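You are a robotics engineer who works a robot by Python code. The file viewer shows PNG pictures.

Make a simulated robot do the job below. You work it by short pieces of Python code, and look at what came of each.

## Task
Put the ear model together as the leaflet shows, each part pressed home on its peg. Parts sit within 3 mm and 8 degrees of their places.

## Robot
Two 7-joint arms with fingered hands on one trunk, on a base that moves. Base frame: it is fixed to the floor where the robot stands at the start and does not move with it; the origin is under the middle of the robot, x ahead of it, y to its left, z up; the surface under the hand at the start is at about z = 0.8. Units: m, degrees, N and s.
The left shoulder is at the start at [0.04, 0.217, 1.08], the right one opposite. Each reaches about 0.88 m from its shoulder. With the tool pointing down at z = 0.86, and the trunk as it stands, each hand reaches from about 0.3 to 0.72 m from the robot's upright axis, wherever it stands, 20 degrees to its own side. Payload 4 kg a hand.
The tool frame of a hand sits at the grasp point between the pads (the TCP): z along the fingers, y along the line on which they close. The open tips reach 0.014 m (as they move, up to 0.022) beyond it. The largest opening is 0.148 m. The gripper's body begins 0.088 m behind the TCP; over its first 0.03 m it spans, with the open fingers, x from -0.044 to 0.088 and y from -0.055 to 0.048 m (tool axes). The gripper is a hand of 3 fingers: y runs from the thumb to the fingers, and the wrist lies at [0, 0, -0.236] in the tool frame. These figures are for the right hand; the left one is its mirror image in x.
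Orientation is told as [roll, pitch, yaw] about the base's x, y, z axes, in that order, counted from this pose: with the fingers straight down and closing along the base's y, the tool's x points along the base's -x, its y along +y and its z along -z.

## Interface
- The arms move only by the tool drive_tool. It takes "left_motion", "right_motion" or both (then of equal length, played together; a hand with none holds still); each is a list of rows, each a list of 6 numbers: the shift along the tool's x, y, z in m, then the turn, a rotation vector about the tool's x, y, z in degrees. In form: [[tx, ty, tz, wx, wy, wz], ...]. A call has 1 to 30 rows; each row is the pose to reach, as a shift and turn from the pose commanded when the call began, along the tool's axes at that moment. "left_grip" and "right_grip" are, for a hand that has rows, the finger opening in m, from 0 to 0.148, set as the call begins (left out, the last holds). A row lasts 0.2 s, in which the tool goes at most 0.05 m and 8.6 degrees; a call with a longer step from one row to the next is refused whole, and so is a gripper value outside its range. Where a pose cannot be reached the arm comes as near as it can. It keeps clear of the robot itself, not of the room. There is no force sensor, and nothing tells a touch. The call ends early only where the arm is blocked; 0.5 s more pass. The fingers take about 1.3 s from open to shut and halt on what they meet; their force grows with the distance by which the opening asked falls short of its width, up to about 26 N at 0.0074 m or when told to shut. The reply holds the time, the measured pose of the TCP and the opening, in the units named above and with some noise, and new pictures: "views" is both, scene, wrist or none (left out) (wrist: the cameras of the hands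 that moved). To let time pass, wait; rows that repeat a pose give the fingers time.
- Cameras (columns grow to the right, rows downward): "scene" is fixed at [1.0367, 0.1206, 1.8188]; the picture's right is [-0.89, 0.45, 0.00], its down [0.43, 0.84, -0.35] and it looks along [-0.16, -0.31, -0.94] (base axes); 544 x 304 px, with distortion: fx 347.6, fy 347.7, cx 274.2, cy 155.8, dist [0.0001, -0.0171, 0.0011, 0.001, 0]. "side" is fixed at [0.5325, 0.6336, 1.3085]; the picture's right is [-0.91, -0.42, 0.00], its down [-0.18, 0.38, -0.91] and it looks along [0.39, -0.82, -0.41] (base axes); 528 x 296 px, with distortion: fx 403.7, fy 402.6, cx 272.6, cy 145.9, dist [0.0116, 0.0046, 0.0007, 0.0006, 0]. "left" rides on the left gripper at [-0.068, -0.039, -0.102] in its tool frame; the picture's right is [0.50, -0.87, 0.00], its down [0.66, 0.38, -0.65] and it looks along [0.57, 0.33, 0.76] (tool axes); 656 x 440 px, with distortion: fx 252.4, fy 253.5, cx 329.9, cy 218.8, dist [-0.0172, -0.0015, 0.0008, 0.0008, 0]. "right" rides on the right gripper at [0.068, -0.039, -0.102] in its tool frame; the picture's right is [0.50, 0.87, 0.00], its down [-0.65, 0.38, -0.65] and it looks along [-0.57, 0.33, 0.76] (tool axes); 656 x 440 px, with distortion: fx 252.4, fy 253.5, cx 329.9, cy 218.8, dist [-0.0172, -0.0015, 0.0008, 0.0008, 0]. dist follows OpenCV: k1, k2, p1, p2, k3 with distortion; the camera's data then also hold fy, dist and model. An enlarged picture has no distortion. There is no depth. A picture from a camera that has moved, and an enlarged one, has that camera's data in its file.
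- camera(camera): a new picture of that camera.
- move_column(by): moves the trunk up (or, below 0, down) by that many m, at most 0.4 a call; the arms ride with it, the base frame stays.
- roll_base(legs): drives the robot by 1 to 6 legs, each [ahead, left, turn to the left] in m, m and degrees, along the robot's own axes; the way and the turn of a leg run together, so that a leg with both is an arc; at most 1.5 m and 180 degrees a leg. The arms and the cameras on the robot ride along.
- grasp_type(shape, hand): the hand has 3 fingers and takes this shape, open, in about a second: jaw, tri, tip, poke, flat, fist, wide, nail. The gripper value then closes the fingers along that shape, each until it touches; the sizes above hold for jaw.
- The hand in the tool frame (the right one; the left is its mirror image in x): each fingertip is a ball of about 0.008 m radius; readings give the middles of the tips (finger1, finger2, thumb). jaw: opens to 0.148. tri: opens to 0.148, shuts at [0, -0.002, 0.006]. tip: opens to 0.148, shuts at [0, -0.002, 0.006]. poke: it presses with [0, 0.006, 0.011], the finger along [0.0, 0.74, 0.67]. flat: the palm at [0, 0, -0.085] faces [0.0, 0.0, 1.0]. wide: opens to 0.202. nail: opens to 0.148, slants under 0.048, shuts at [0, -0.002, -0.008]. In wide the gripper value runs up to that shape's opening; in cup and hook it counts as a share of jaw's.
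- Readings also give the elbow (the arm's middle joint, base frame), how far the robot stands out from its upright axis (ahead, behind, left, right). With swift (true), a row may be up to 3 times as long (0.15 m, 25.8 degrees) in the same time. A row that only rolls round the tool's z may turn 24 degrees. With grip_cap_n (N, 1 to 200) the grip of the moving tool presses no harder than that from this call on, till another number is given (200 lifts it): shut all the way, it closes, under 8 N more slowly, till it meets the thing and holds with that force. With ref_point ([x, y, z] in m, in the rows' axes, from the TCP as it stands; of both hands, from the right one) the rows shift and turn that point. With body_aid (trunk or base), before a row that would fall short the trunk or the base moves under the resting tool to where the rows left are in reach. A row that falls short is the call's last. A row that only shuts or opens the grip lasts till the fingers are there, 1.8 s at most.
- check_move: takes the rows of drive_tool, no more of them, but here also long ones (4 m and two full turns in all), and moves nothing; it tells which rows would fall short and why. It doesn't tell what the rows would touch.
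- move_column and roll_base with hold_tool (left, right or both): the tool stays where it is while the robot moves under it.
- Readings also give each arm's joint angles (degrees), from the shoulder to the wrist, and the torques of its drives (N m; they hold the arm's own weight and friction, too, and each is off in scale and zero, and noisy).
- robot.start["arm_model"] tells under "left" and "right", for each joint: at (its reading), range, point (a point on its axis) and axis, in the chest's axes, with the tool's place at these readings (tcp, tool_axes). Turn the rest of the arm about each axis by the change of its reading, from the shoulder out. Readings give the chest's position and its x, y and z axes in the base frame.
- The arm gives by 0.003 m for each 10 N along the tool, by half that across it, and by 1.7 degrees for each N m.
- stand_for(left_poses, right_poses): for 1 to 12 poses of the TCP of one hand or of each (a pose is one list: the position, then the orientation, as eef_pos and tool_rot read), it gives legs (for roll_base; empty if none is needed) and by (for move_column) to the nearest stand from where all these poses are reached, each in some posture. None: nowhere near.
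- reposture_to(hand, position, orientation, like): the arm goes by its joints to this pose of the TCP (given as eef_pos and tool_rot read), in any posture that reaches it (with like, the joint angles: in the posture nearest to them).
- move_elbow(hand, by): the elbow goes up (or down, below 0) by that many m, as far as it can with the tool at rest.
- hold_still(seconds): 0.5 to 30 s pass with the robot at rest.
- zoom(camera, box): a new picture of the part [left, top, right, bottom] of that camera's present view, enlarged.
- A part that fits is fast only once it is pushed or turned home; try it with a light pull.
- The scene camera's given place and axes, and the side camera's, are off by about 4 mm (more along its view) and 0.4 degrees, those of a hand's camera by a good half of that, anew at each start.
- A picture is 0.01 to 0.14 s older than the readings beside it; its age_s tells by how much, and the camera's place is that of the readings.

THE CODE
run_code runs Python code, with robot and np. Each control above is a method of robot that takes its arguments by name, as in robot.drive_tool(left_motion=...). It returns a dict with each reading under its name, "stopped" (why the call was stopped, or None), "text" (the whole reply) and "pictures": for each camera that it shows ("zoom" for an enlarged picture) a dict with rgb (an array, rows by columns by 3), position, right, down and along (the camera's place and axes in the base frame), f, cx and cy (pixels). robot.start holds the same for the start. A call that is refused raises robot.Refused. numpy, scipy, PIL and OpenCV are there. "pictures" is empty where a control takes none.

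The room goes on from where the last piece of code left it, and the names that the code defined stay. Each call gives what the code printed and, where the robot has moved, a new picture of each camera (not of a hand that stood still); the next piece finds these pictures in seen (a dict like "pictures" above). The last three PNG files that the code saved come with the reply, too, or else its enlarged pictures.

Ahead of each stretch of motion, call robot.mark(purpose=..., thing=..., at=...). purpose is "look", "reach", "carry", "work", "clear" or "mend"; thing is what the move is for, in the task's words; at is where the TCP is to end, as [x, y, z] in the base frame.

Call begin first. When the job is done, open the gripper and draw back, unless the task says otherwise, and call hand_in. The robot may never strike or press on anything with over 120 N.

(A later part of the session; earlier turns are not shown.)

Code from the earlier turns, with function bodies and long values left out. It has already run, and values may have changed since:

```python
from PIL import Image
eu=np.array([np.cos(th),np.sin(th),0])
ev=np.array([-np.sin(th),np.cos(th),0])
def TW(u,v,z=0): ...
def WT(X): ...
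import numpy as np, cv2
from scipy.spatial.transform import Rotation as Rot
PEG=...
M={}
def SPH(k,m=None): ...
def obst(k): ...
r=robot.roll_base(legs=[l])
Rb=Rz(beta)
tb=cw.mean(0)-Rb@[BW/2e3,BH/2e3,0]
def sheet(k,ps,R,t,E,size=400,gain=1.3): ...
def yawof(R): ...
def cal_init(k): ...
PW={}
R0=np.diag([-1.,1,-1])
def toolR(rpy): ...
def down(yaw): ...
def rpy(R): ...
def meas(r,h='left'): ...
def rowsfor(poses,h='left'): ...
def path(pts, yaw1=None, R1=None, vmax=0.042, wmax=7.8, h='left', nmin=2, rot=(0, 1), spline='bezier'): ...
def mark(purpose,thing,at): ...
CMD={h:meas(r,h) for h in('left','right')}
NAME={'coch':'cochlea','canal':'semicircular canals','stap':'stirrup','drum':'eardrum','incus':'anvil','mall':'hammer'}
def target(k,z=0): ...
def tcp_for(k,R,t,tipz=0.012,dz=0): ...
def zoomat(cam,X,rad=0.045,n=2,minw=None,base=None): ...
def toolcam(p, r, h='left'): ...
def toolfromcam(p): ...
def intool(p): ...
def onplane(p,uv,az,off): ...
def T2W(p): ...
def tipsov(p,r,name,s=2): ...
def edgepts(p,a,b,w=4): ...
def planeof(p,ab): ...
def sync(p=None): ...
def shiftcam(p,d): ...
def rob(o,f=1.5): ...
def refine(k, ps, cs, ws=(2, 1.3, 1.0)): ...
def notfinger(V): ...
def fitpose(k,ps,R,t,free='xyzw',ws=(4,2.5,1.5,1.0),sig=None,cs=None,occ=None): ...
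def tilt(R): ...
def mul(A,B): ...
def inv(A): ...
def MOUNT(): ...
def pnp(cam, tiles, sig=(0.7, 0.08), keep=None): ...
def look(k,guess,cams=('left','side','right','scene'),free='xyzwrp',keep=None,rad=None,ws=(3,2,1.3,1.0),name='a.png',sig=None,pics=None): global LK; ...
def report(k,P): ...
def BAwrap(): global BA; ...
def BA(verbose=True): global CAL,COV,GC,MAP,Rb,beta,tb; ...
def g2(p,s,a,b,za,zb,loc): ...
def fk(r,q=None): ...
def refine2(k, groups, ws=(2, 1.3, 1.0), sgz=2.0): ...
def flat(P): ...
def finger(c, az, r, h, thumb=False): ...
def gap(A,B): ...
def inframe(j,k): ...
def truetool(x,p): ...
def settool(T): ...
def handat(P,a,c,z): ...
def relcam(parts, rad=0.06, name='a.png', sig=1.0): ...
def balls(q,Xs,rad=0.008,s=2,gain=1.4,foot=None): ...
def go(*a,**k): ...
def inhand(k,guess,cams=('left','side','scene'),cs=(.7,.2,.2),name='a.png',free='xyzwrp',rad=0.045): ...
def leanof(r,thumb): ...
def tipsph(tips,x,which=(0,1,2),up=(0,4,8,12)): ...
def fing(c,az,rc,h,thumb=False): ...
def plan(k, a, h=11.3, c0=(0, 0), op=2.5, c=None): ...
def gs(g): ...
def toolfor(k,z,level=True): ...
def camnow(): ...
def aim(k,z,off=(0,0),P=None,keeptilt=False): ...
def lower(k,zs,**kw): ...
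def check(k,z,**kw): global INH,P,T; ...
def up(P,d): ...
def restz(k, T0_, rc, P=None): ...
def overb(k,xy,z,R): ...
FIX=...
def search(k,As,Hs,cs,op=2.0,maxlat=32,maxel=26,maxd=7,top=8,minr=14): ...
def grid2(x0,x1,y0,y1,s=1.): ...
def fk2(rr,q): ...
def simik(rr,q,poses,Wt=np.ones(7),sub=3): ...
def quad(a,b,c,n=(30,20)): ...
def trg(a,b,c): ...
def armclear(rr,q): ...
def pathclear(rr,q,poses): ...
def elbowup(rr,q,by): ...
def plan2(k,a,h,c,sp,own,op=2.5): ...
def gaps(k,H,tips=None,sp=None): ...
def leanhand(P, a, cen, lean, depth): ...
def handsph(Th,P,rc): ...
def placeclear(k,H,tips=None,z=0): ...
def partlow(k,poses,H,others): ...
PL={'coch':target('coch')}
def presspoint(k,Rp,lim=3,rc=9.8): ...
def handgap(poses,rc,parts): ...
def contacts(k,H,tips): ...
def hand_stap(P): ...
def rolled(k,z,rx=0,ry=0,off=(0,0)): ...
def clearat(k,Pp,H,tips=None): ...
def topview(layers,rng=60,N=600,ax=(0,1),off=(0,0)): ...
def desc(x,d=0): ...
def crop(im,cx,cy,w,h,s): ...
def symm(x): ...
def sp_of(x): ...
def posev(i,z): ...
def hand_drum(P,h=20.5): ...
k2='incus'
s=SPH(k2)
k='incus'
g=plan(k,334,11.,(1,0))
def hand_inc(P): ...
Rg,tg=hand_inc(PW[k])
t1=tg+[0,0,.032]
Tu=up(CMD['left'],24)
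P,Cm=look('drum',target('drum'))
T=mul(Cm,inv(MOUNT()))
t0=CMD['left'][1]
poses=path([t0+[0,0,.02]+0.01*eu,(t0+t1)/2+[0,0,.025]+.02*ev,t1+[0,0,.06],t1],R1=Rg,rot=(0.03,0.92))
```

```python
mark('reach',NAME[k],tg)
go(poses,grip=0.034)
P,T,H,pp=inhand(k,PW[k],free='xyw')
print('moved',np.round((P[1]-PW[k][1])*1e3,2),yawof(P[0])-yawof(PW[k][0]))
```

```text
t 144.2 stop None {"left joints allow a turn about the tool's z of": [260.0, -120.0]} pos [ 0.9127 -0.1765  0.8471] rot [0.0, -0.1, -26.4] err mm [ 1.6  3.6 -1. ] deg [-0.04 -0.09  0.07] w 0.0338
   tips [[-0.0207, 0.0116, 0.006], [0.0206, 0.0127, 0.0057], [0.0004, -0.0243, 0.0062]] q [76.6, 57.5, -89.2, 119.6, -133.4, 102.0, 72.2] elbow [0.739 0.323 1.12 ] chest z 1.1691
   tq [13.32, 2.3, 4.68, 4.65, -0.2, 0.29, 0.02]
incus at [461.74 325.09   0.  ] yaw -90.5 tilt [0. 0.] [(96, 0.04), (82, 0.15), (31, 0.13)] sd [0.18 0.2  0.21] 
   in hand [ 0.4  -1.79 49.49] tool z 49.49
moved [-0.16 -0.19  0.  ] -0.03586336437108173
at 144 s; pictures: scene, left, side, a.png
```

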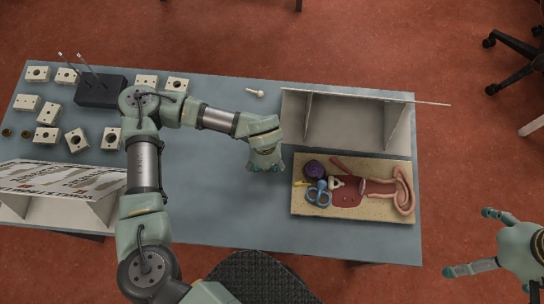

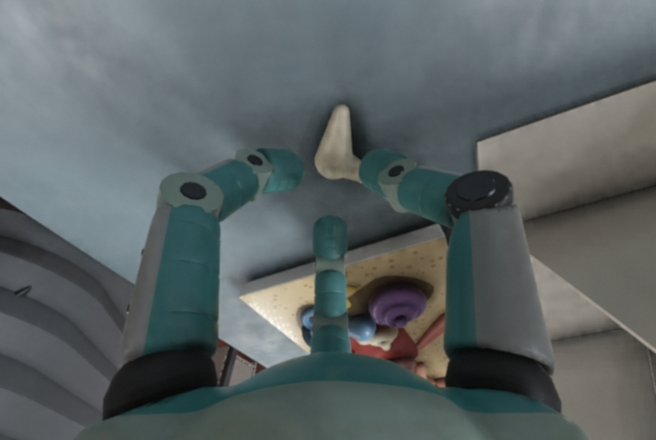

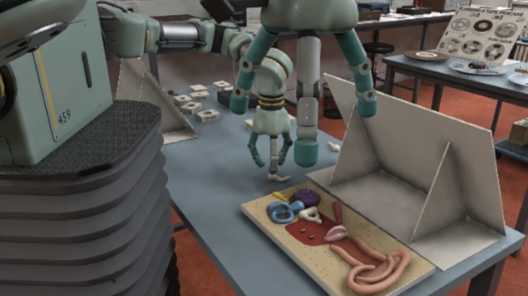

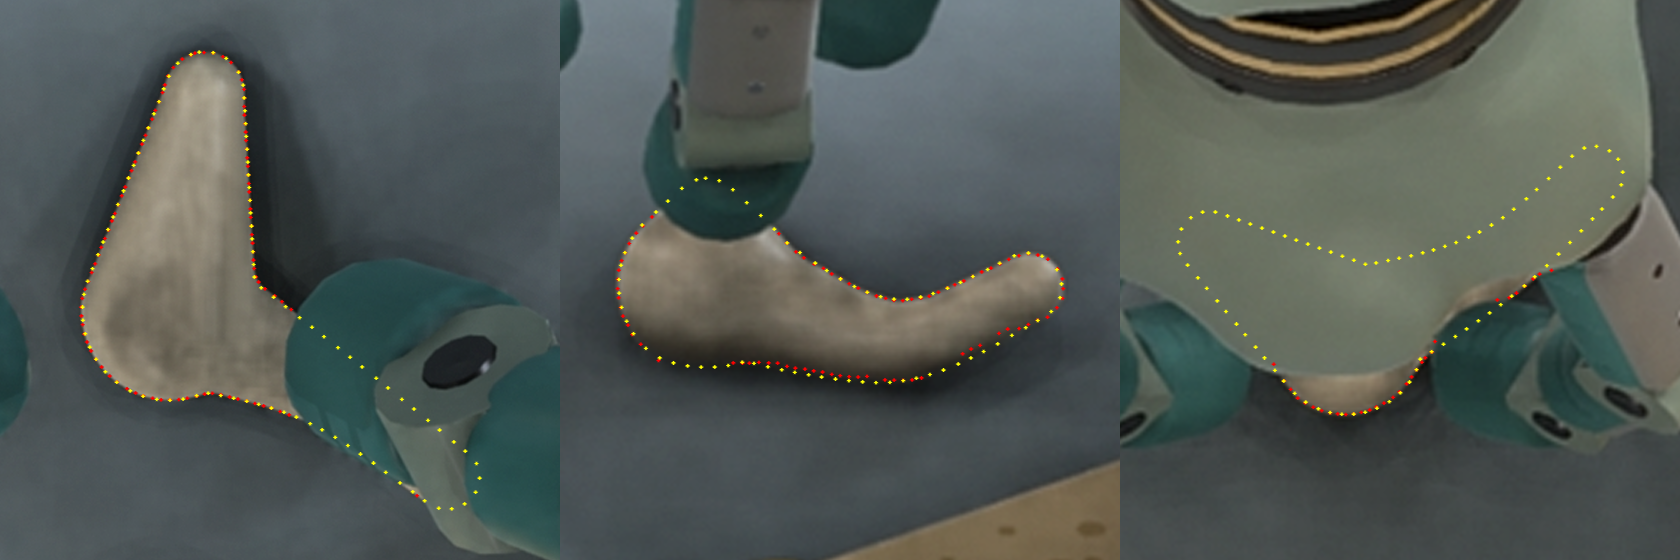

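```python
PW[k]=P;settool(T);Rg,tg=hand_inc(P)
poses=path([tg+[0,0,.018],tg],R1=Rg,vmax=0.013,nmin=3)
handgap(poses,17+10.9,{'incus':P})
go(poses)
P,T,H,pp=inhand(k,PW[k],free='xyw')
Rg,tg=hand_inc(P)
print('tool err (part frame)',np.round((T[1]-tg)@P[0]*1e3,2),np.round(np.degrees(Rot.from_matrix(T[0]@Rg.T).as_rotvec()),2),'part moved',np.round((P[1]-PW[k][1])*1e3,2))
print(contacts(k,H,r['left_fingertips']))
```

```text
cmd<- [0.93 2.41 0.29] [-0.01 -0.05  0.1 ]
   hand gaps {'incus': 5.1}
t 145.5 stop None {"left joints allow a turn about the tool's z of": [260.0, -120.0]} pos [ 0.911  -0.1798  0.8152] rot [0.0, -0.1, -26.4] err mm [ 0.1  0.4 -0.9] deg [-0.04 -0.09  0.1 ] w 0.0338
   tips [[-0.0207, 0.0116, 0.006], [0.0206, 0.0127, 0.0057], [0.0004, -0.0243, 0.0062]] q [72.5, 56.8, -89.8, 117.2, -135.4, 98.2, 72.8] elbow [0.74  0.325 1.104] chest z 1.1691
   tq [13.35, 2.84, 4.44, 4.31, -0.25, 0.16, 0.04]
incus at [461.55 325.11   0.  ] yaw -90.38 tilt [0. 0.] [(139, 0.04), (67, 0.1), (0, 0)] sd [0.25 0.36 0.12] 
   in hand [ 0.16  0.86 17.3 ] tool z 17.3
tool err (part frame) [-0.34 -0.3   0.1 ] [-0.09 -0.1   0.05] part moved [-0.15  0.12  0.  ]
[{'d': np.float64(11.4), 'lat': -4, 'el': 10}, {'d': np.float64(12.6), 'lat': -2, 'el': 10}, {'d': np.float64(12.0), 'lat': 19, 'el': 13}]
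at 145 s; pictures: scene, left, side, a.png
```

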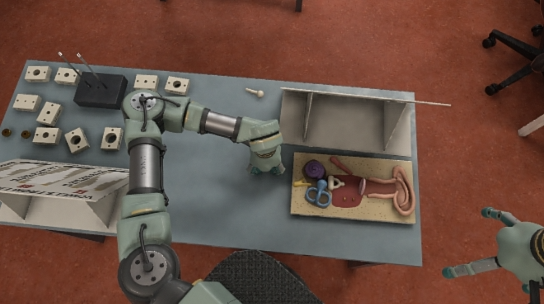

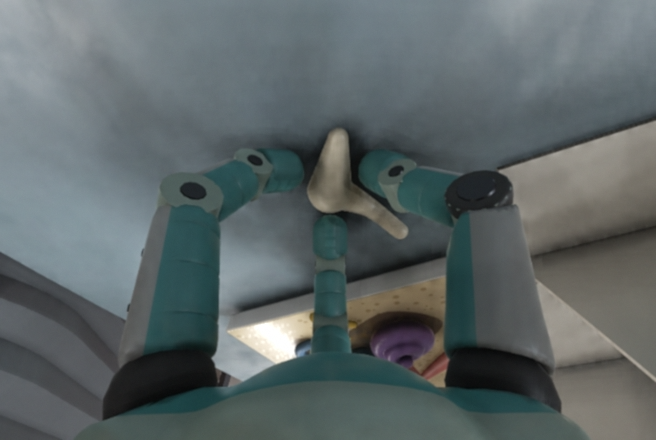

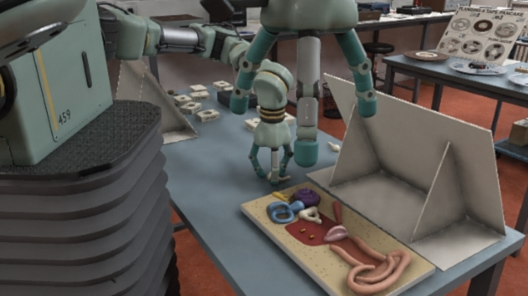

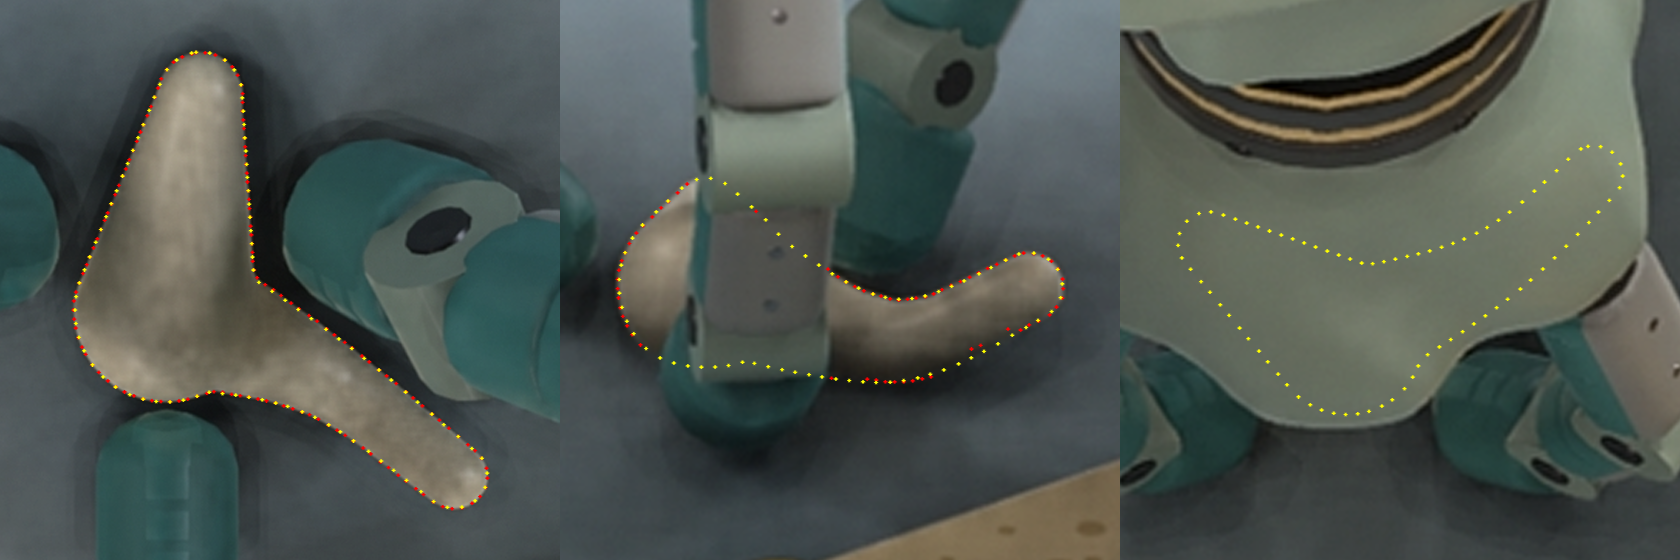

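```python
PW[k]=P;settool(T)
go([CMD['left']],grip=0.0,grip_cap_n=6)
P,T,INH,pp=inhand(k,P,cams=('left','side'),cs=(.7,.2))
print('part moved',np.round((P[1]-PW[k][1])*1e3,2),round(yawof(P[0])-yawof(PW[k][0]),2))
print(contacts(k,INH,r['left_fingertips']),clearat(k,target(k),INH))
```

```text
cmd<- [-0.44  0.46  0.1 ] [-0.09 -0.1   0.18]
t 146.7 stop None {"left joints allow a turn about the tool's z of": [260.0, -120.0]} pos [ 0.9114 -0.1801  0.815 ] rot [0.0, -0.1, -26.4] err mm [ 0.9 -0.3 -1.2] deg [ 0.05  0.01 -0.08] w 0.0215
   tips [[-0.0162, 0.0091, 0.0042], [0.0154, 0.0081, 0.0057], [-0.0002, -0.0176, 0.0045]] q [72.5, 56.8, -89.8, 117.2, -135.4, 98.1, 72.8] elbow [0.74  0.325 1.104] chest z 1.1691
   tq [13.55, 3.91, 4.62, 4.86, -0.15, 0.22, 0.0]
incus at [462.16 325.45   0.31] yaw -87.31 tilt [0.53 0.76] [(98, 0.03), (75, 0.12)] sd [0.33 0.57 0.4  0.18 0.62 0.25] 
   in hand [ 0.13  1.33 16.72] tool z 17.03
part moved [ 0.7  -0.05  0.31] 3.06
[{'d': np.float64(6.3), 'lat': -8, 'el': 19}, {'d': np.float64(5.8), 'lat': -4, 'el': 11}, {'d': np.float64(6.9), 'lat': 19, 'el': 19}] [(20.6, 1.9), (0.3, -0.2), (11.4, 1.6)]
at 147 s; pictures: scene, left, side, a.png
```

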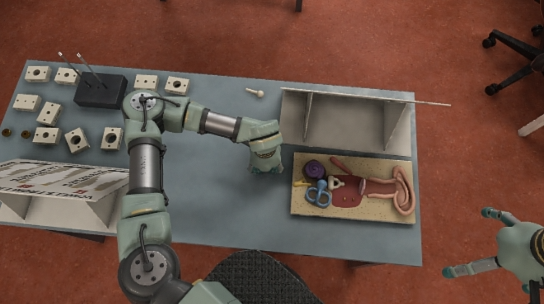

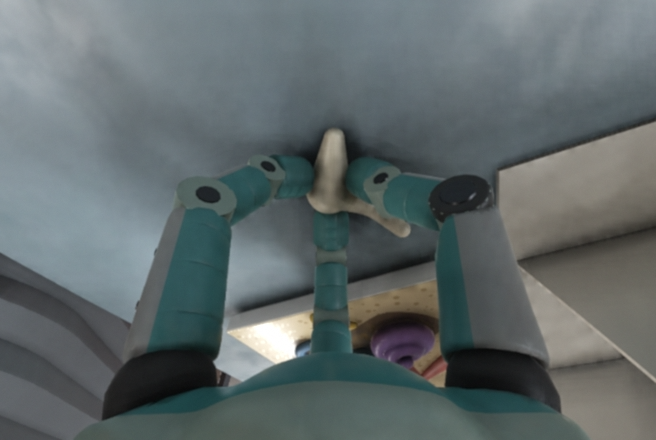

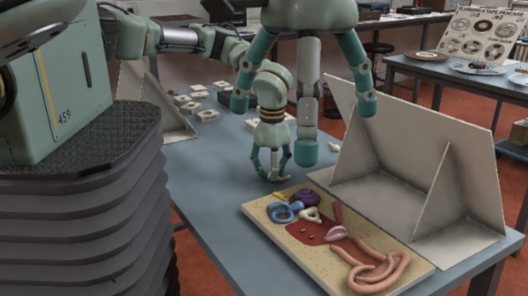

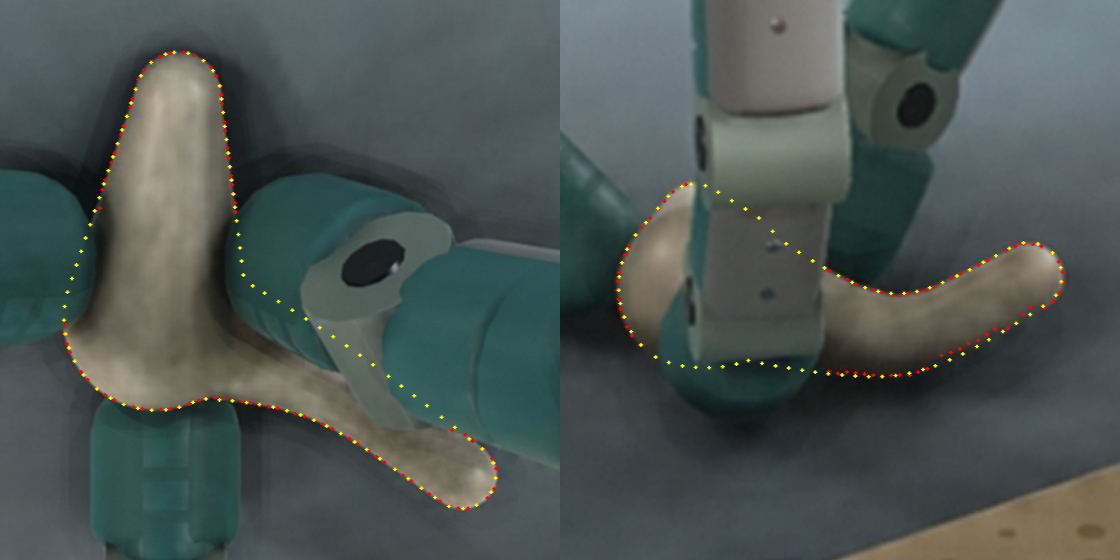

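```python
settool(T);Tpl=mul(target(k,15),inv(INH));t0=CMD['left'][1];t1=Tpl[1]
print(np.round(WT(t0),3),np.round(WT(t1),3),yawof(Tpl[0]@R0))
poses=path([t0+[0,0,.065],t0+[0,0,.065]-0.02*eu,(t0+t1)/2+[0,0,.05],t1+[0,0,.055],t1],R1=Tpl[0],rot=(0.1,0.88),vmax=0.036)
print(len(poses));print(np.round([[*WT(p_[1]),yawof(p_[0]@R0)] for p_ in poses],3))
partlow(k,poses,INH,PL)
print('fix',[round(gap(np.c_[SPH(k)[:,:3]@(Rb.T@mul(p_,INH)[0]).T+(mul(p_,INH)[1]-tb)@Rb*1e3,SPH(k)[:,3]],FIX),1) for p_ in poses])
pathclear(r,r['left_joint angles'],poses)
print(robot.check_move(left_motion=rowsfor(poses))['text'])
```

```text
cmd<- [ 0.47 -0.46 -0.27] [-0.    0.02 -0.01]
[0.462 0.324 0.816] [0.222 0.404 0.851] 29.63515623008306
12
[[  0.462   0.324   0.822 -26.332]
 [  0.46    0.324   0.841 -26.332]
 [  0.442   0.329   0.866 -20.054]
 [  0.413   0.338   0.877 -12.58 ]
 [  0.383   0.348   0.882  -5.107]
 [  0.353   0.359   0.884   2.367]
 [  0.323   0.369   0.886   9.842]
 [  0.292   0.38    0.885  17.316]
 [  0.262   0.39    0.882  24.791]
 [  0.234   0.4     0.872  29.635]
 [  0.223   0.404   0.857  29.635]
 [  0.222   0.404   0.851  29.635]]
   least gaps {'coch': 25.9, 'canal': 14.7, 'stap': 12.4, 'drum': 20.3, 'table': 2.5}
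fix [86.3, 85.0, 75.6, 56.0, 41.5, 39.4, 41.3, 46.7, 60.8, 55.2, 43.7, 39.9]
   clearance mm {'upper': 90, 'elbow': 73, 'fore': 80, 'wrist': 70, 'cam': 127, 'fingers': 85} end q [  73.   17.  -81.   92. -144.  117.  132.] elbow [0.492 0.341 1.072]
every row is in reach
left fingertips at the last pose, as now bent (base frame): [[0.762, 0.032, 0.846], [0.736, 0.016, 0.845], [0.761, 0.002, 0.846]]
at 147 s; pictures: scene, side
```

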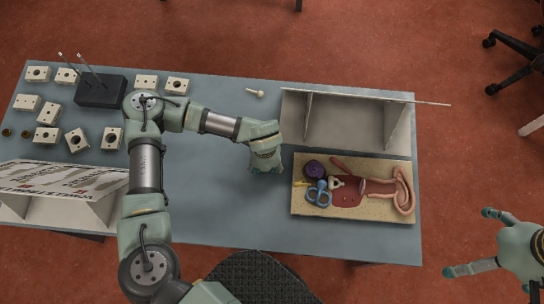

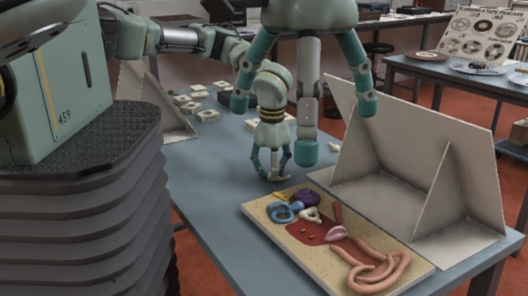

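```python
mark('carry',NAME[k],mul(target(k,1.5),inv(INH))[1])
go(poses)
H0=INH
P,Cm=look(k,mul(camnow(),INH));T=mul(Cm,inv(MOUNT()));INH=mul(inv(T),P)
print('change',np.round((INH[1]-H0[1])*1e3,2),np.round(np.degrees(Rot.from_matrix(INH[0]@H0[0].T).as_rotvec()),2))
print(contacts(k,INH,r['left_fingertips']),[clearat(k,target(k,z_),INH) for z_ in(0,1.5,3)])
```

```text
t 150.5 stop None {"left joints allow a turn about the tool's z of": [320.0, -50.0]} pos [0.7516 0.0168 0.8496] rot [-0.2, -1.3, 29.3] err mm [-0.4  0.  -1.3] deg [ 0.12 -0.25 -0.34] w 0.0214
   tips [[-0.0162, 0.0091, 0.0042], [0.0159, 0.0096, 0.0054], [0.0001, -0.0178, 0.006]] q [74.5, 17.6, -81.7, 93.8, -142.3, 116.0, 133.0] elbow [0.491 0.335 1.078] chest z 1.1667
   tq [19.64, 0.6, 5.13, 5.2, -0.01, 0.35, -0.04]
   pnp left [8, 32] [ 0.09 -0.05 -0.47 -0.01  0.07  0.04] rms 0.42
   pnp side [83] [-0.01 -0.01 -0.01  0.   -0.01 -0.  ] rms 0.23
   pnp right [62] [ 0.83  0.17  0.33  0.02 -0.07 -0.08] rms 0.22
   pnp scene [62] [ 0.03  0.11  0.1  -0.   -0.    0.  ] rms 0.26
incus off target (board mm) [ 0.06  0.07 14.14] yaw -1.88 tilt [0.95 0.68]
    [(100, 0.06), (57, 0.08), (75, 0.12), (46, 0.08)] sd [0.11 0.11 0.14 0.14 0.34 0.41]
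change [-0.13  0.25  0.58] [-0.98 -0.37  1.6 ]
[{'d': np.float64(6.4), 'lat': -4, 'el': 20}, {'d': np.float64(7.1), 'lat': -4, 'el': 13}, {'d': np.float64(6.9), 'lat': 19, 'el': 16}] [[(20.2, 2.2), (-0.1, 0.6), (11.2, 1.1)], [(20.6, 3.7), (0.7, 2.1), (11.8, 2.6)], [(21.0, 5.2), (1.6, 3.6), (12.5, 4.1)]]
at 151 s; pictures: scene, left, side, a.png
```

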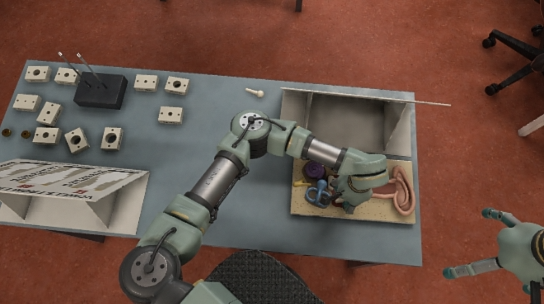

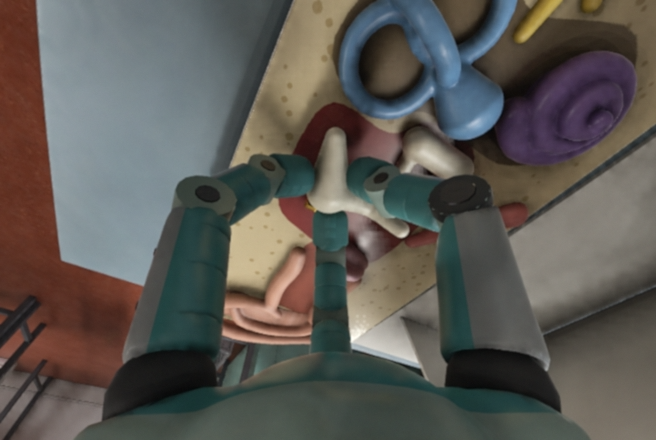

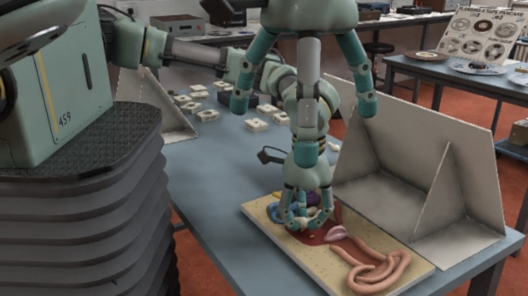

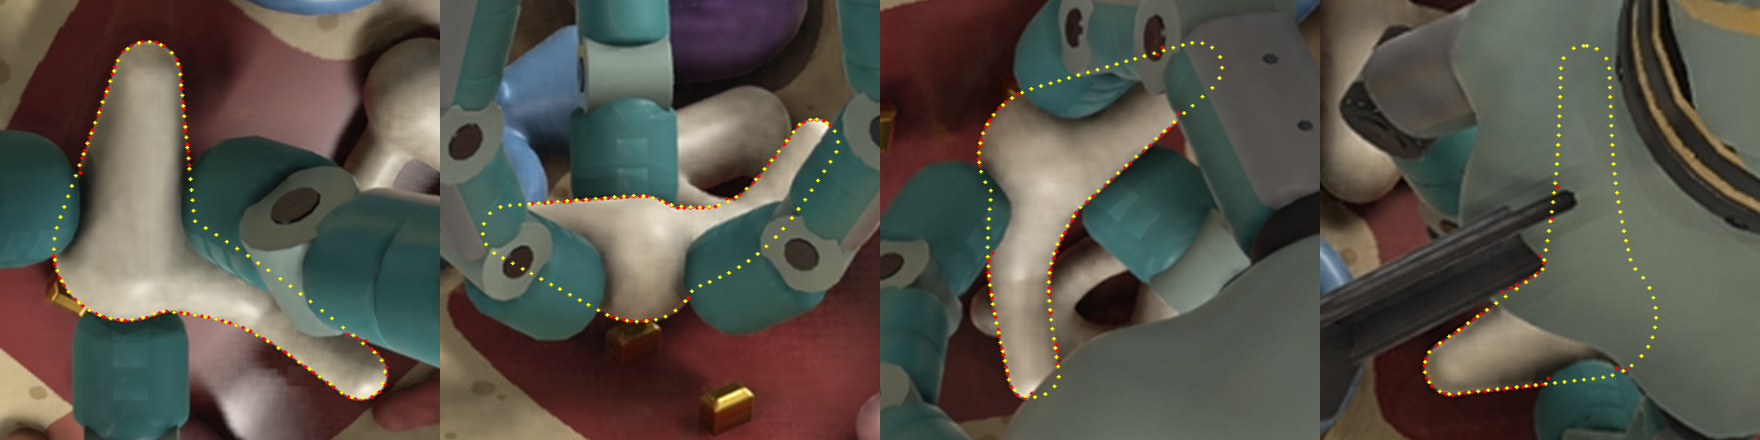

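```python
settool(T)
go(lower(k,[11,8.5,6.5,4.7,3.2,2]))
H1=check(k,2)
print(contacts(k,H1,r['left_fingertips']))
```

```text
cmd<- [ 0.06 -0.29 -0.28] [ 0.1  -0.06 -0.3 ]
t 152.1 stop None {"left joints allow a turn about the tool's z of": [320.0, -50.0]} pos [0.7525 0.0171 0.8387] rot [-1.2, -0.9, 31.5] err mm [0.6 0.3 0.2] deg [ 0.13 -0.24  0.27] w 0.022
   tips [[-0.0162, 0.0091, 0.0042], [0.0151, 0.0079, 0.0054], [0.0001, -0.0178, 0.006]] q [73.5, 17.0, -82.5, 93.1, -143.8, 115.8, 135.1] elbow [0.494 0.34  1.07 ] chest z 1.1667
   tq [18.76, -0.07, 4.7, 4.91, -0.16, 0.22, 0.04]
   pnp left [6, 31] [ 0.08 -0.03 -0.33 -0.   -0.04  0.09] rms 0.42
   pnp side [86] [-0.01 -0.01 -0.03  0.   -0.    0.  ] rms 0.22
   pnp right [58] [ 0.69  0.27  0.26  0.03 -0.06 -0.08] rms 0.22
   pnp scene [55] [ 0.03  0.1   0.07 -0.   -0.    0.  ] rms 0.25
incus off target (board mm) [ 0.09 -0.21  2.56] yaw 1.58 tilt [1.76 0.24]
    [(85, 0.06), (54, 0.09), (60, 0.08), (26, 0.1)] sd [0.12 0.12 0.15 0.15 0.36 0.49]
   in hand [ 0.08  1.62 16.9 ] change [ 0.08  0.04 -0.4 ] tool-cmd (board) [ 0.17 -0.17  0.16] tool z 19.49
[{'d': np.float64(6.4), 'lat': -8, 'el': 19}, {'d': np.float64(5.4), 'lat': -4, 'el': 13}, {'d': np.float64(6.8), 'lat': 18, 'el': 15}]
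at 152 s; pictures: scene, left, side, a.png
```

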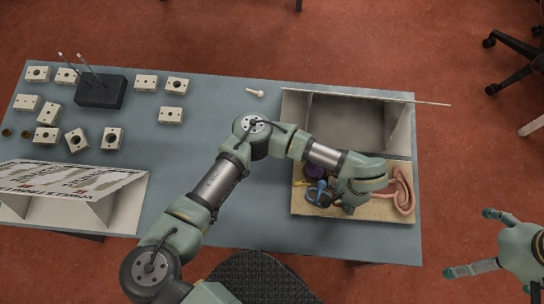

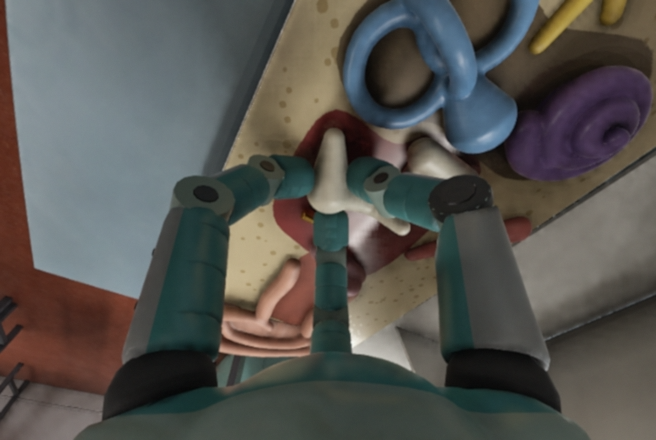

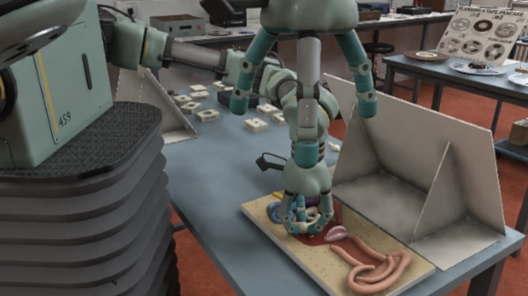

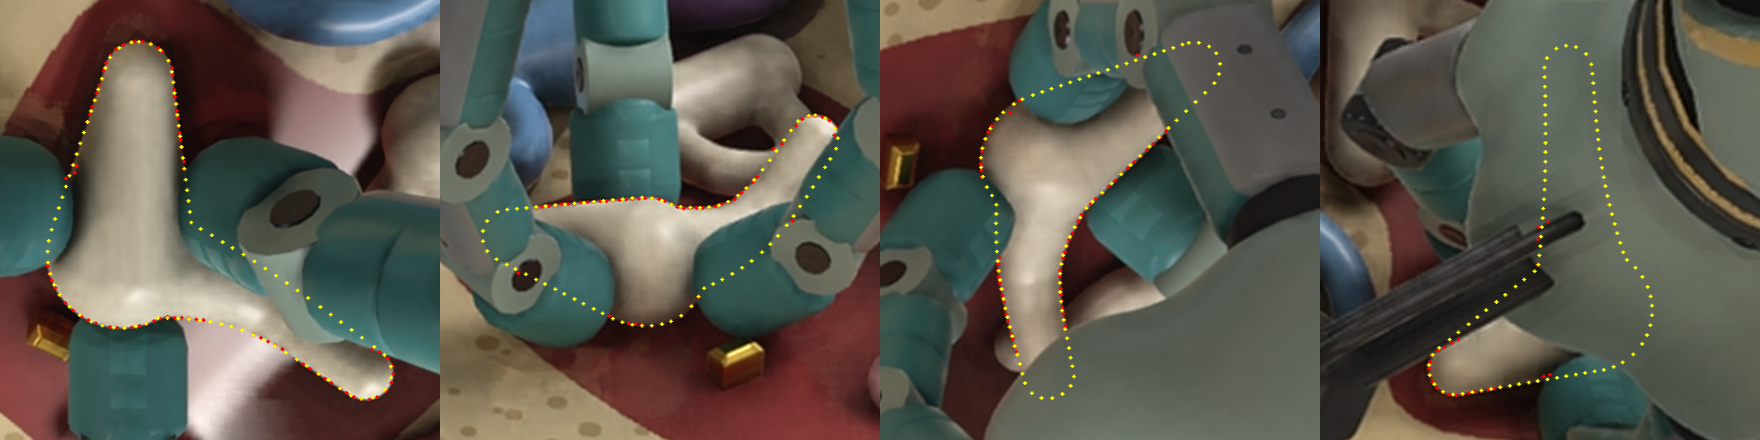

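```python
settool(T)
Rp=down(yawof(T[0]@R0));xy,zc=presspoint(k,Rp)
Ta=overb(k,xy,zc+4,Rp)
poses=[CMD['left']]+path([CMD['left'][1]+[0,0,.008],Ta[1]],R1=Rp,vmax=0.015,nmin=3)
handgap(poses,14.5+10.9,dict(PL,incus=target(k)))
for rc in(20,14,9.8): handgap([Ta],rc,dict(PL,incus=target(k)))
handgap([overb(k,xy,zc-1,Rp)],9.8,PL)
mark('work',NAME[k],overb(k,xy,zc,Rp)[1])
go(poses,grip=0.029)
P,Cm=look(k,target(k));T=mul(Cm,inv(MOUNT()))
print('tool',np.round((T[1]-target(k)[1])@Rb*1e3,2))
```

```text
cmd<- [ 0.06 -0.23  0.16] [ 0.03 -0.03  0.12]
   press at [0.  0.5] [33.2189 33.2216 33.4409]
   hand gaps {'coch': 51.6, 'canal': 10.8, 'stap': 8.2, 'drum': 9.7, 'incus': 2.8}
   hand gaps {'coch': 64.5, 'canal': 24.4, 'stap': 22.9, 'drum': 23.5, 'incus': 8.8}
   hand gaps {'coch': 68.9, 'canal': 27.7, 'stap': 27.2, 'drum': 28.1, 'incus': 5.4}
   hand gaps {'coch': 71.7, 'canal': 30.3, 'stap': 29.7, 'drum': 31.3, 'incus': 3.5}
   hand gaps {'coch': 68.7, 'canal': 27.4, 'stap': 26.9, 'drum': 28.4}
t 154.0 stop None {"left joints allow a turn about the tool's z of": [320.0, -50.0]} pos [0.7534 0.0167 0.8566] rot [0.1, 0.0, 31.4] err mm [ 1.7 -1.7  0.1] deg [0.09 0.05 0.04] w 0.0298
   tips [[-0.0196, 0.011, 0.0046], [0.0194, 0.0109, 0.0063], [0.0004, -0.024, 0.006]] q [74.7, 17.8, -81.4, 95.4, -143.4, 116.6, 136.0] elbow [0.496 0.338 1.077] chest z 1.1667
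   tq [19.61, 0.8, 4.96, 4.91, -0.05, 0.34, 0.02]
   pnp left [11, 7, 35] [ 0.4   0.67 -0.72 -0.02  0.01  0.09] rms 0.41
   pnp side [85] [ 0.02  0.03 -0.03  0.01 -0.01 -0.  ] rms 0.22
   pnp right [61] [ 0.81  0.14  0.32  0.02 -0.07 -0.08] rms 0.28
   pnp scene [62] [ 0.03  0.1   0.1  -0.   -0.    0.  ] rms 0.24
incus off target (board mm) [ 0.11 -0.29 -0.38] yaw 2.47 tilt [ 0.2  -0.79]
    [(97, 0.04), (65, 0.1), (80, 0.07), (52, 0.06)] sd [0.11 0.11 0.15 0.16 0.37 0.4 ]
tool [ 0.74  0.19 37.04]
at 154 s; pictures: scene, left, side, a.png
```

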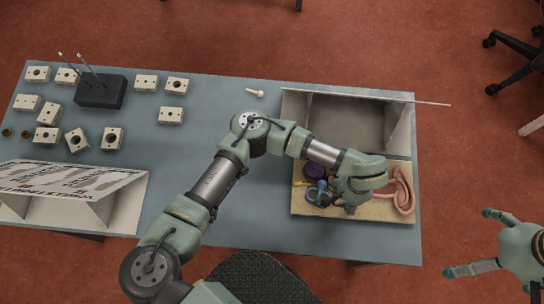

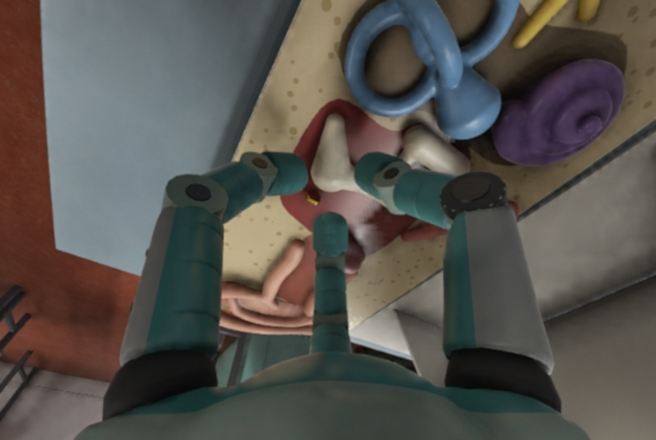

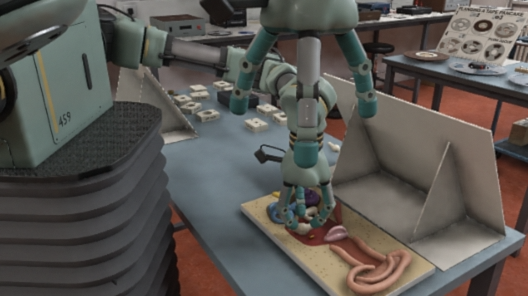

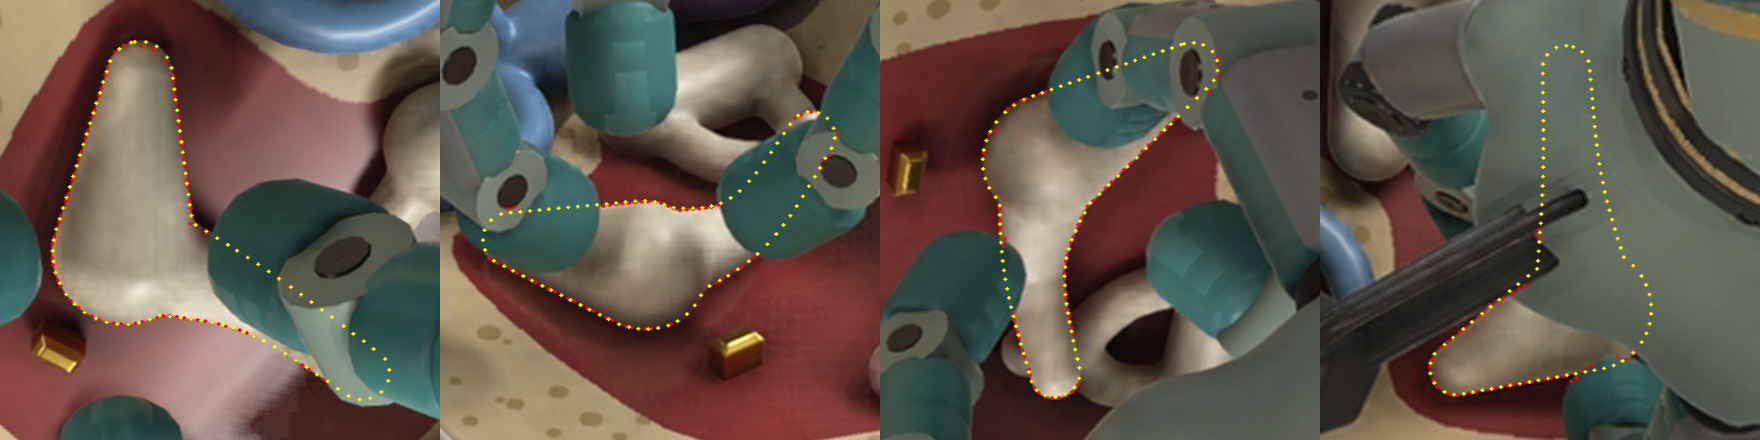

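```python
settool(T)
go([CMD['left']]+[overb(k,xy,zc+d,Rp) for d in(0,-2.5,-5,-7.3,-9,-9)],grip=0.0,grip_cap_n=200)
H1=check(k,0)
```

```text
cmd<- [ 0.47 -0.65 -0.25] [-0.02  0.18 -0.03]
t 156.6 stop None {"left joints allow a turn about the tool's z of": [330.0, -50.0]} pos [0.7511 0.018  0.8523] rot [0.1, 0.4, 31.5] err mm [-0.6 -0.4  8.8] deg [-0.12  0.39  0.14] w 0.0
   tips [[-0.0067, 0.0039, 0.0074], [0.0047, 0.0042, 0.0068], [0.0004, -0.006, 0.0064]] q [74.3, 17.4, -81.6, 94.9, -143.9, 116.0, 136.0] elbow [0.495 0.337 1.077] chest z 1.1669
   tq [10.37, -0.59, 0.09, 3.35, 0.12, -0.08, -0.05]
   pnp left [10, 11, 27] [ 1.11 -0.11  0.27 -0.05  0.03  0.14] rms 0.52
   pnp side [87] [ 0.01 -0.01  0.02  0.   -0.01  0.  ] rms 0.26
   pnp right [62] [ 0.15 -0.54  1.36  0.1  -0.04 -0.03] rms 0.27
   pnp scene [57] [ 0.03  0.09  0.1  -0.   -0.    0.  ] rms 0.23
incus off target (board mm) [ 0.02 -0.19 -0.06] yaw 2.27 tilt [0.1  0.21]
    [(60, 0.04), (64, 0.15), (67, 0.08), (36, 0.08)] sd [0.1  0.13 0.19 0.18 0.51 0.42]
   in hand [-0.03 -0.97 33.62] change [-0.03 -2.55 16.31] tool-cmd (board) [-0.65 -0.03  9.26] tool z 33.56
at 157 s; pictures: scene, left, side, a.png
```

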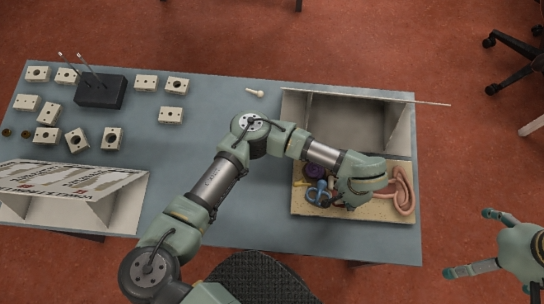

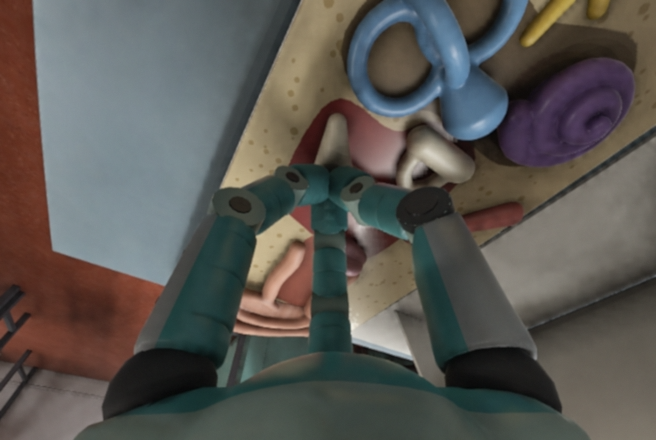

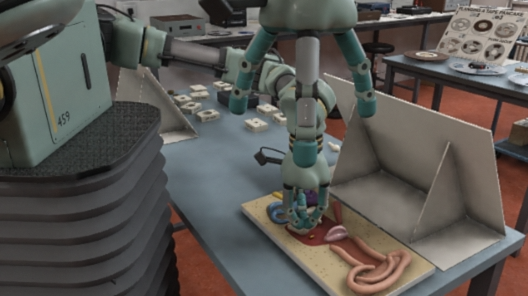

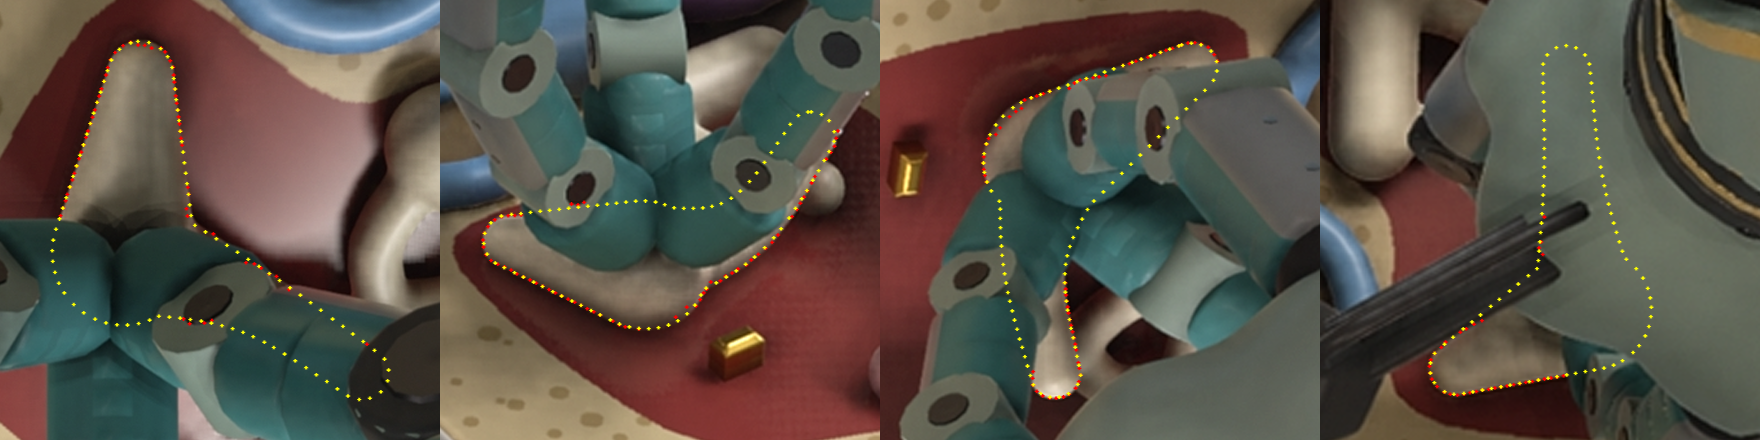

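```python
PL['incus']=P
k='mall'
def inpart(k,j):
    D=mul(inv(target(k)),PL[j]);s=SPH(j);return np.c_[s[:,:3]@D[0].T+D[1]*1e3,s[:,3]]
OB=np.vstack([inpart(k,j) for j in PL]+[FIX-[*PEG[k],0,0]])
hd=SPH(k)[0];print(hd)
for h in(11,12.5,14):
    for a in(177,180,183,186,189):
        rr=np.sqrt((hd[3]+7.9)**2-(h-hd[2])**2)+2.3
        F_=[[fing(hd[:2],a+120*i,rr+op,h+z_,i==0) for i in range(3)] for op,z_ in((0,3),(3,3))]
        print(h,a,'el',round(np.degrees(np.arcsin((h-hd[2])/(hd[3]+7.9)))),'handle',round(gap(fing(hd[:2],a+120,rr,h),SPH(k)[8:]),1),[[round(gap(f,OB),1) for f in F] for F in F_])
```

```text
[-0.0298 -0.2205  7.4688 11.9588]
11 177 el 10 handle -1.4 [[7.9, 3.4, 0.5], [8.2, 3.0, 1.5]]
11 180 el 10 handle -0.6 [[6.8, 2.4, 1.5], [7.0, 1.9, 2.7]]
11 183 el 10 handle 0.1 [[5.8, 1.4, 2.6], [5.8, 0.8, 3.8]]
11 186 el 10 handle 0.7 [[4.8, 0.4, 3.6], [4.7, -0.2, 4.9]]
11 189 el 10 handle 1.4 [[3.8, -0.5, 4.6], [3.5, -1.2, 6.0]]
12.5 177 el 15 handle -0.9 [[8.5, 4.1, 0.9], [8.7, 3.8, 1.9]]
12.5 180 el 15 handle -0.2 [[7.5, 3.1, 1.9], [7.6, 2.8, 3.0]]
12.5 183 el 15 handle 0.5 [[6.5, 2.2, 2.9], [6.5, 1.7, 4.1]]
12.5 186 el 15 handle 1.1 [[5.5, 1.3, 3.9], [5.4, 0.8, 5.1]]
12.5 189 el 15 handle 1.7 [[4.6, 0.4, 4.9], [4.3, -0.2, 6.2]]
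14 177 el 19 handle -0.4 [[9.2, 4.9, 1.3], [9.4, 4.7, 2.3]]
14 180 el 19 handle 0.3 [[8.2, 4.0, 2.3], [8.3, 3.7, 3.3]]
14 183 el 19 handle 0.9 [[7.3, 3.1, 3.3], [7.2, 2.7, 4.4]]
14 186 el 19 handle 1.5 [[6.4, 2.2, 4.2], [6.2, 1.8, 5.4]]
14 189 el 19 handle 2.0 [[5.5, 1.3, 5.2], [5.2, 0.9, 6.4]]
at 157 s; pictures: none, as the robot has not moved
```

```python
Tu=overb('incus',xy,zc+10,Rp)
mark('clear',NAME['incus'],Tu[1])
go([overb('incus',xy,zc-2,Rp),Tu])
P,Cm=look('incus',target('incus'));T=mul(Cm,inv(MOUNT()));settool(T);PL['incus']=P
def hand_mall(P): return leanhand(P,184,(hd[0],hd[1],13.0),0,0)
Rg,tg=hand_mall(PW[k]);t0=CMD['left'][1];t1=tg+[0,0,.032]
print(np.round(WT(t0),3),np.round(WT(t1),3),yawof(Rg@R0),yawof(CMD['left'][0]@R0))
poses=path([t0+[0,0,.035],TW(0.50,0.43,0.89),TW(0.58,0.36,0.89),TW(0.53,0.16,0.89),t1+[0,0,.04],t1],R1=Rg,rot=(0.05,0.9))
print(len(poses));print(np.round([[*WT(p_[1]),yawof(p_[0]@R0)] for p_ in poses],3))
handgap(poses,17+10.9,dict(PL,mall=PW['mall']))
pathclear(r,r['left_joint angles'],poses+[(Rg,tg+[0,0,.015]),(Rg,tg)])
print(robot.check_move(left_motion=rowsfor(poses+[(Rg,tg)]))['text'])
```

```text
t 157.6 stop None {"left joints allow a turn about the tool's z of": [320.0, -50.0]} pos [0.7537 0.018  0.8625] rot [0.0, 0.0, 31.2] err mm [ 2.  -0.4  0. ] deg [ 0.    0.   -0.16] w 0.0
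   tips [[-0.0067, 0.0039, 0.0074], [0.0047, 0.0042, 0.0068], [0.0003, -0.0068, 0.0067]] q [75.4, 17.6, -81.3, 95.6, -143.0, 117.1, 136.0] elbow [0.495 0.335 1.08 ] chest z 1.1657
   tq [19.58, 0.64, 5.11, 4.3, -0.06, 0.23, -0.04]
   pnp left [11, 13, 27] [ 1.06 -1.22 -0.87 -0.07 -0.02  0.06] rms 0.54
   pnp side [93] [-0.03 -0.02  0.03  0.   -0.    0.  ] rms 0.27
   pnp right [63] [ 1.04  0.57  0.81  0.12 -0.01  0.07] rms 0.32
   pnp scene [64] [ 0.03  0.1   0.08 -0.   -0.    0.  ] rms 0.24
incus off target (board mm) [-0.04 -0.24 -0.05] yaw 2.24 tilt [0.23 0.31]
    [(71, 0.03), (74, 0.11), (65, 0.05), (40, 0.05)] sd [0.1  0.13 0.21 0.2  0.48 0.43]
   cmd<- [ 0.38  0.68 -0.54] [-0.    0.14 -0.05]
[0.221 0.406 0.862] [0.509 0.074 0.85 ] -35.39296008203826 31.304199737882445
16
[[  0.226   0.406   0.868  31.304]
 [  0.249   0.407   0.877  30.612]
 [  0.291   0.407   0.883  24.842]
 [  0.332   0.403   0.886  19.073]
 [  0.373   0.395   0.888  13.303]
 [  0.413   0.382   0.889   7.533]
 [  0.45    0.362   0.89    1.764]
 [  0.481   0.334   0.89   -4.006]
 [  0.504   0.3     0.89   -9.776]
 [  0.519   0.26    0.889 -15.545]
 [  0.525   0.219   0.887 -21.315]
 [  0.525   0.177   0.885 -27.085]
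 [  0.521   0.136   0.881 -32.854]
 [  0.514   0.095   0.873 -35.393]
 [  0.509   0.076   0.858 -35.393]
 [  0.509   0.074   0.85  -35.393]]
   hand gaps {'coch': 50.4, 'canal': 22.1, 'stap': 25.5, 'drum': 27.3, 'incus': 20.9, 'mall': 24.8}
   clearance mm {'upper': 76, 'elbow': 74, 'fore': 65, 'wrist': 31, 'cam': 139, 'fingers': 7} end q [  79.   43.  -91.   46. -118.   93.    7.] elbow [0.652 0.307 1.111]
every row is in reach
left fingertips at the last pose, as now bent (base frame): [[0.824, -0.415, 0.814], [0.815, -0.409, 0.813], [0.813, -0.42, 0.814]]
at 158 s; pictures: scene, left, side, a.png
```

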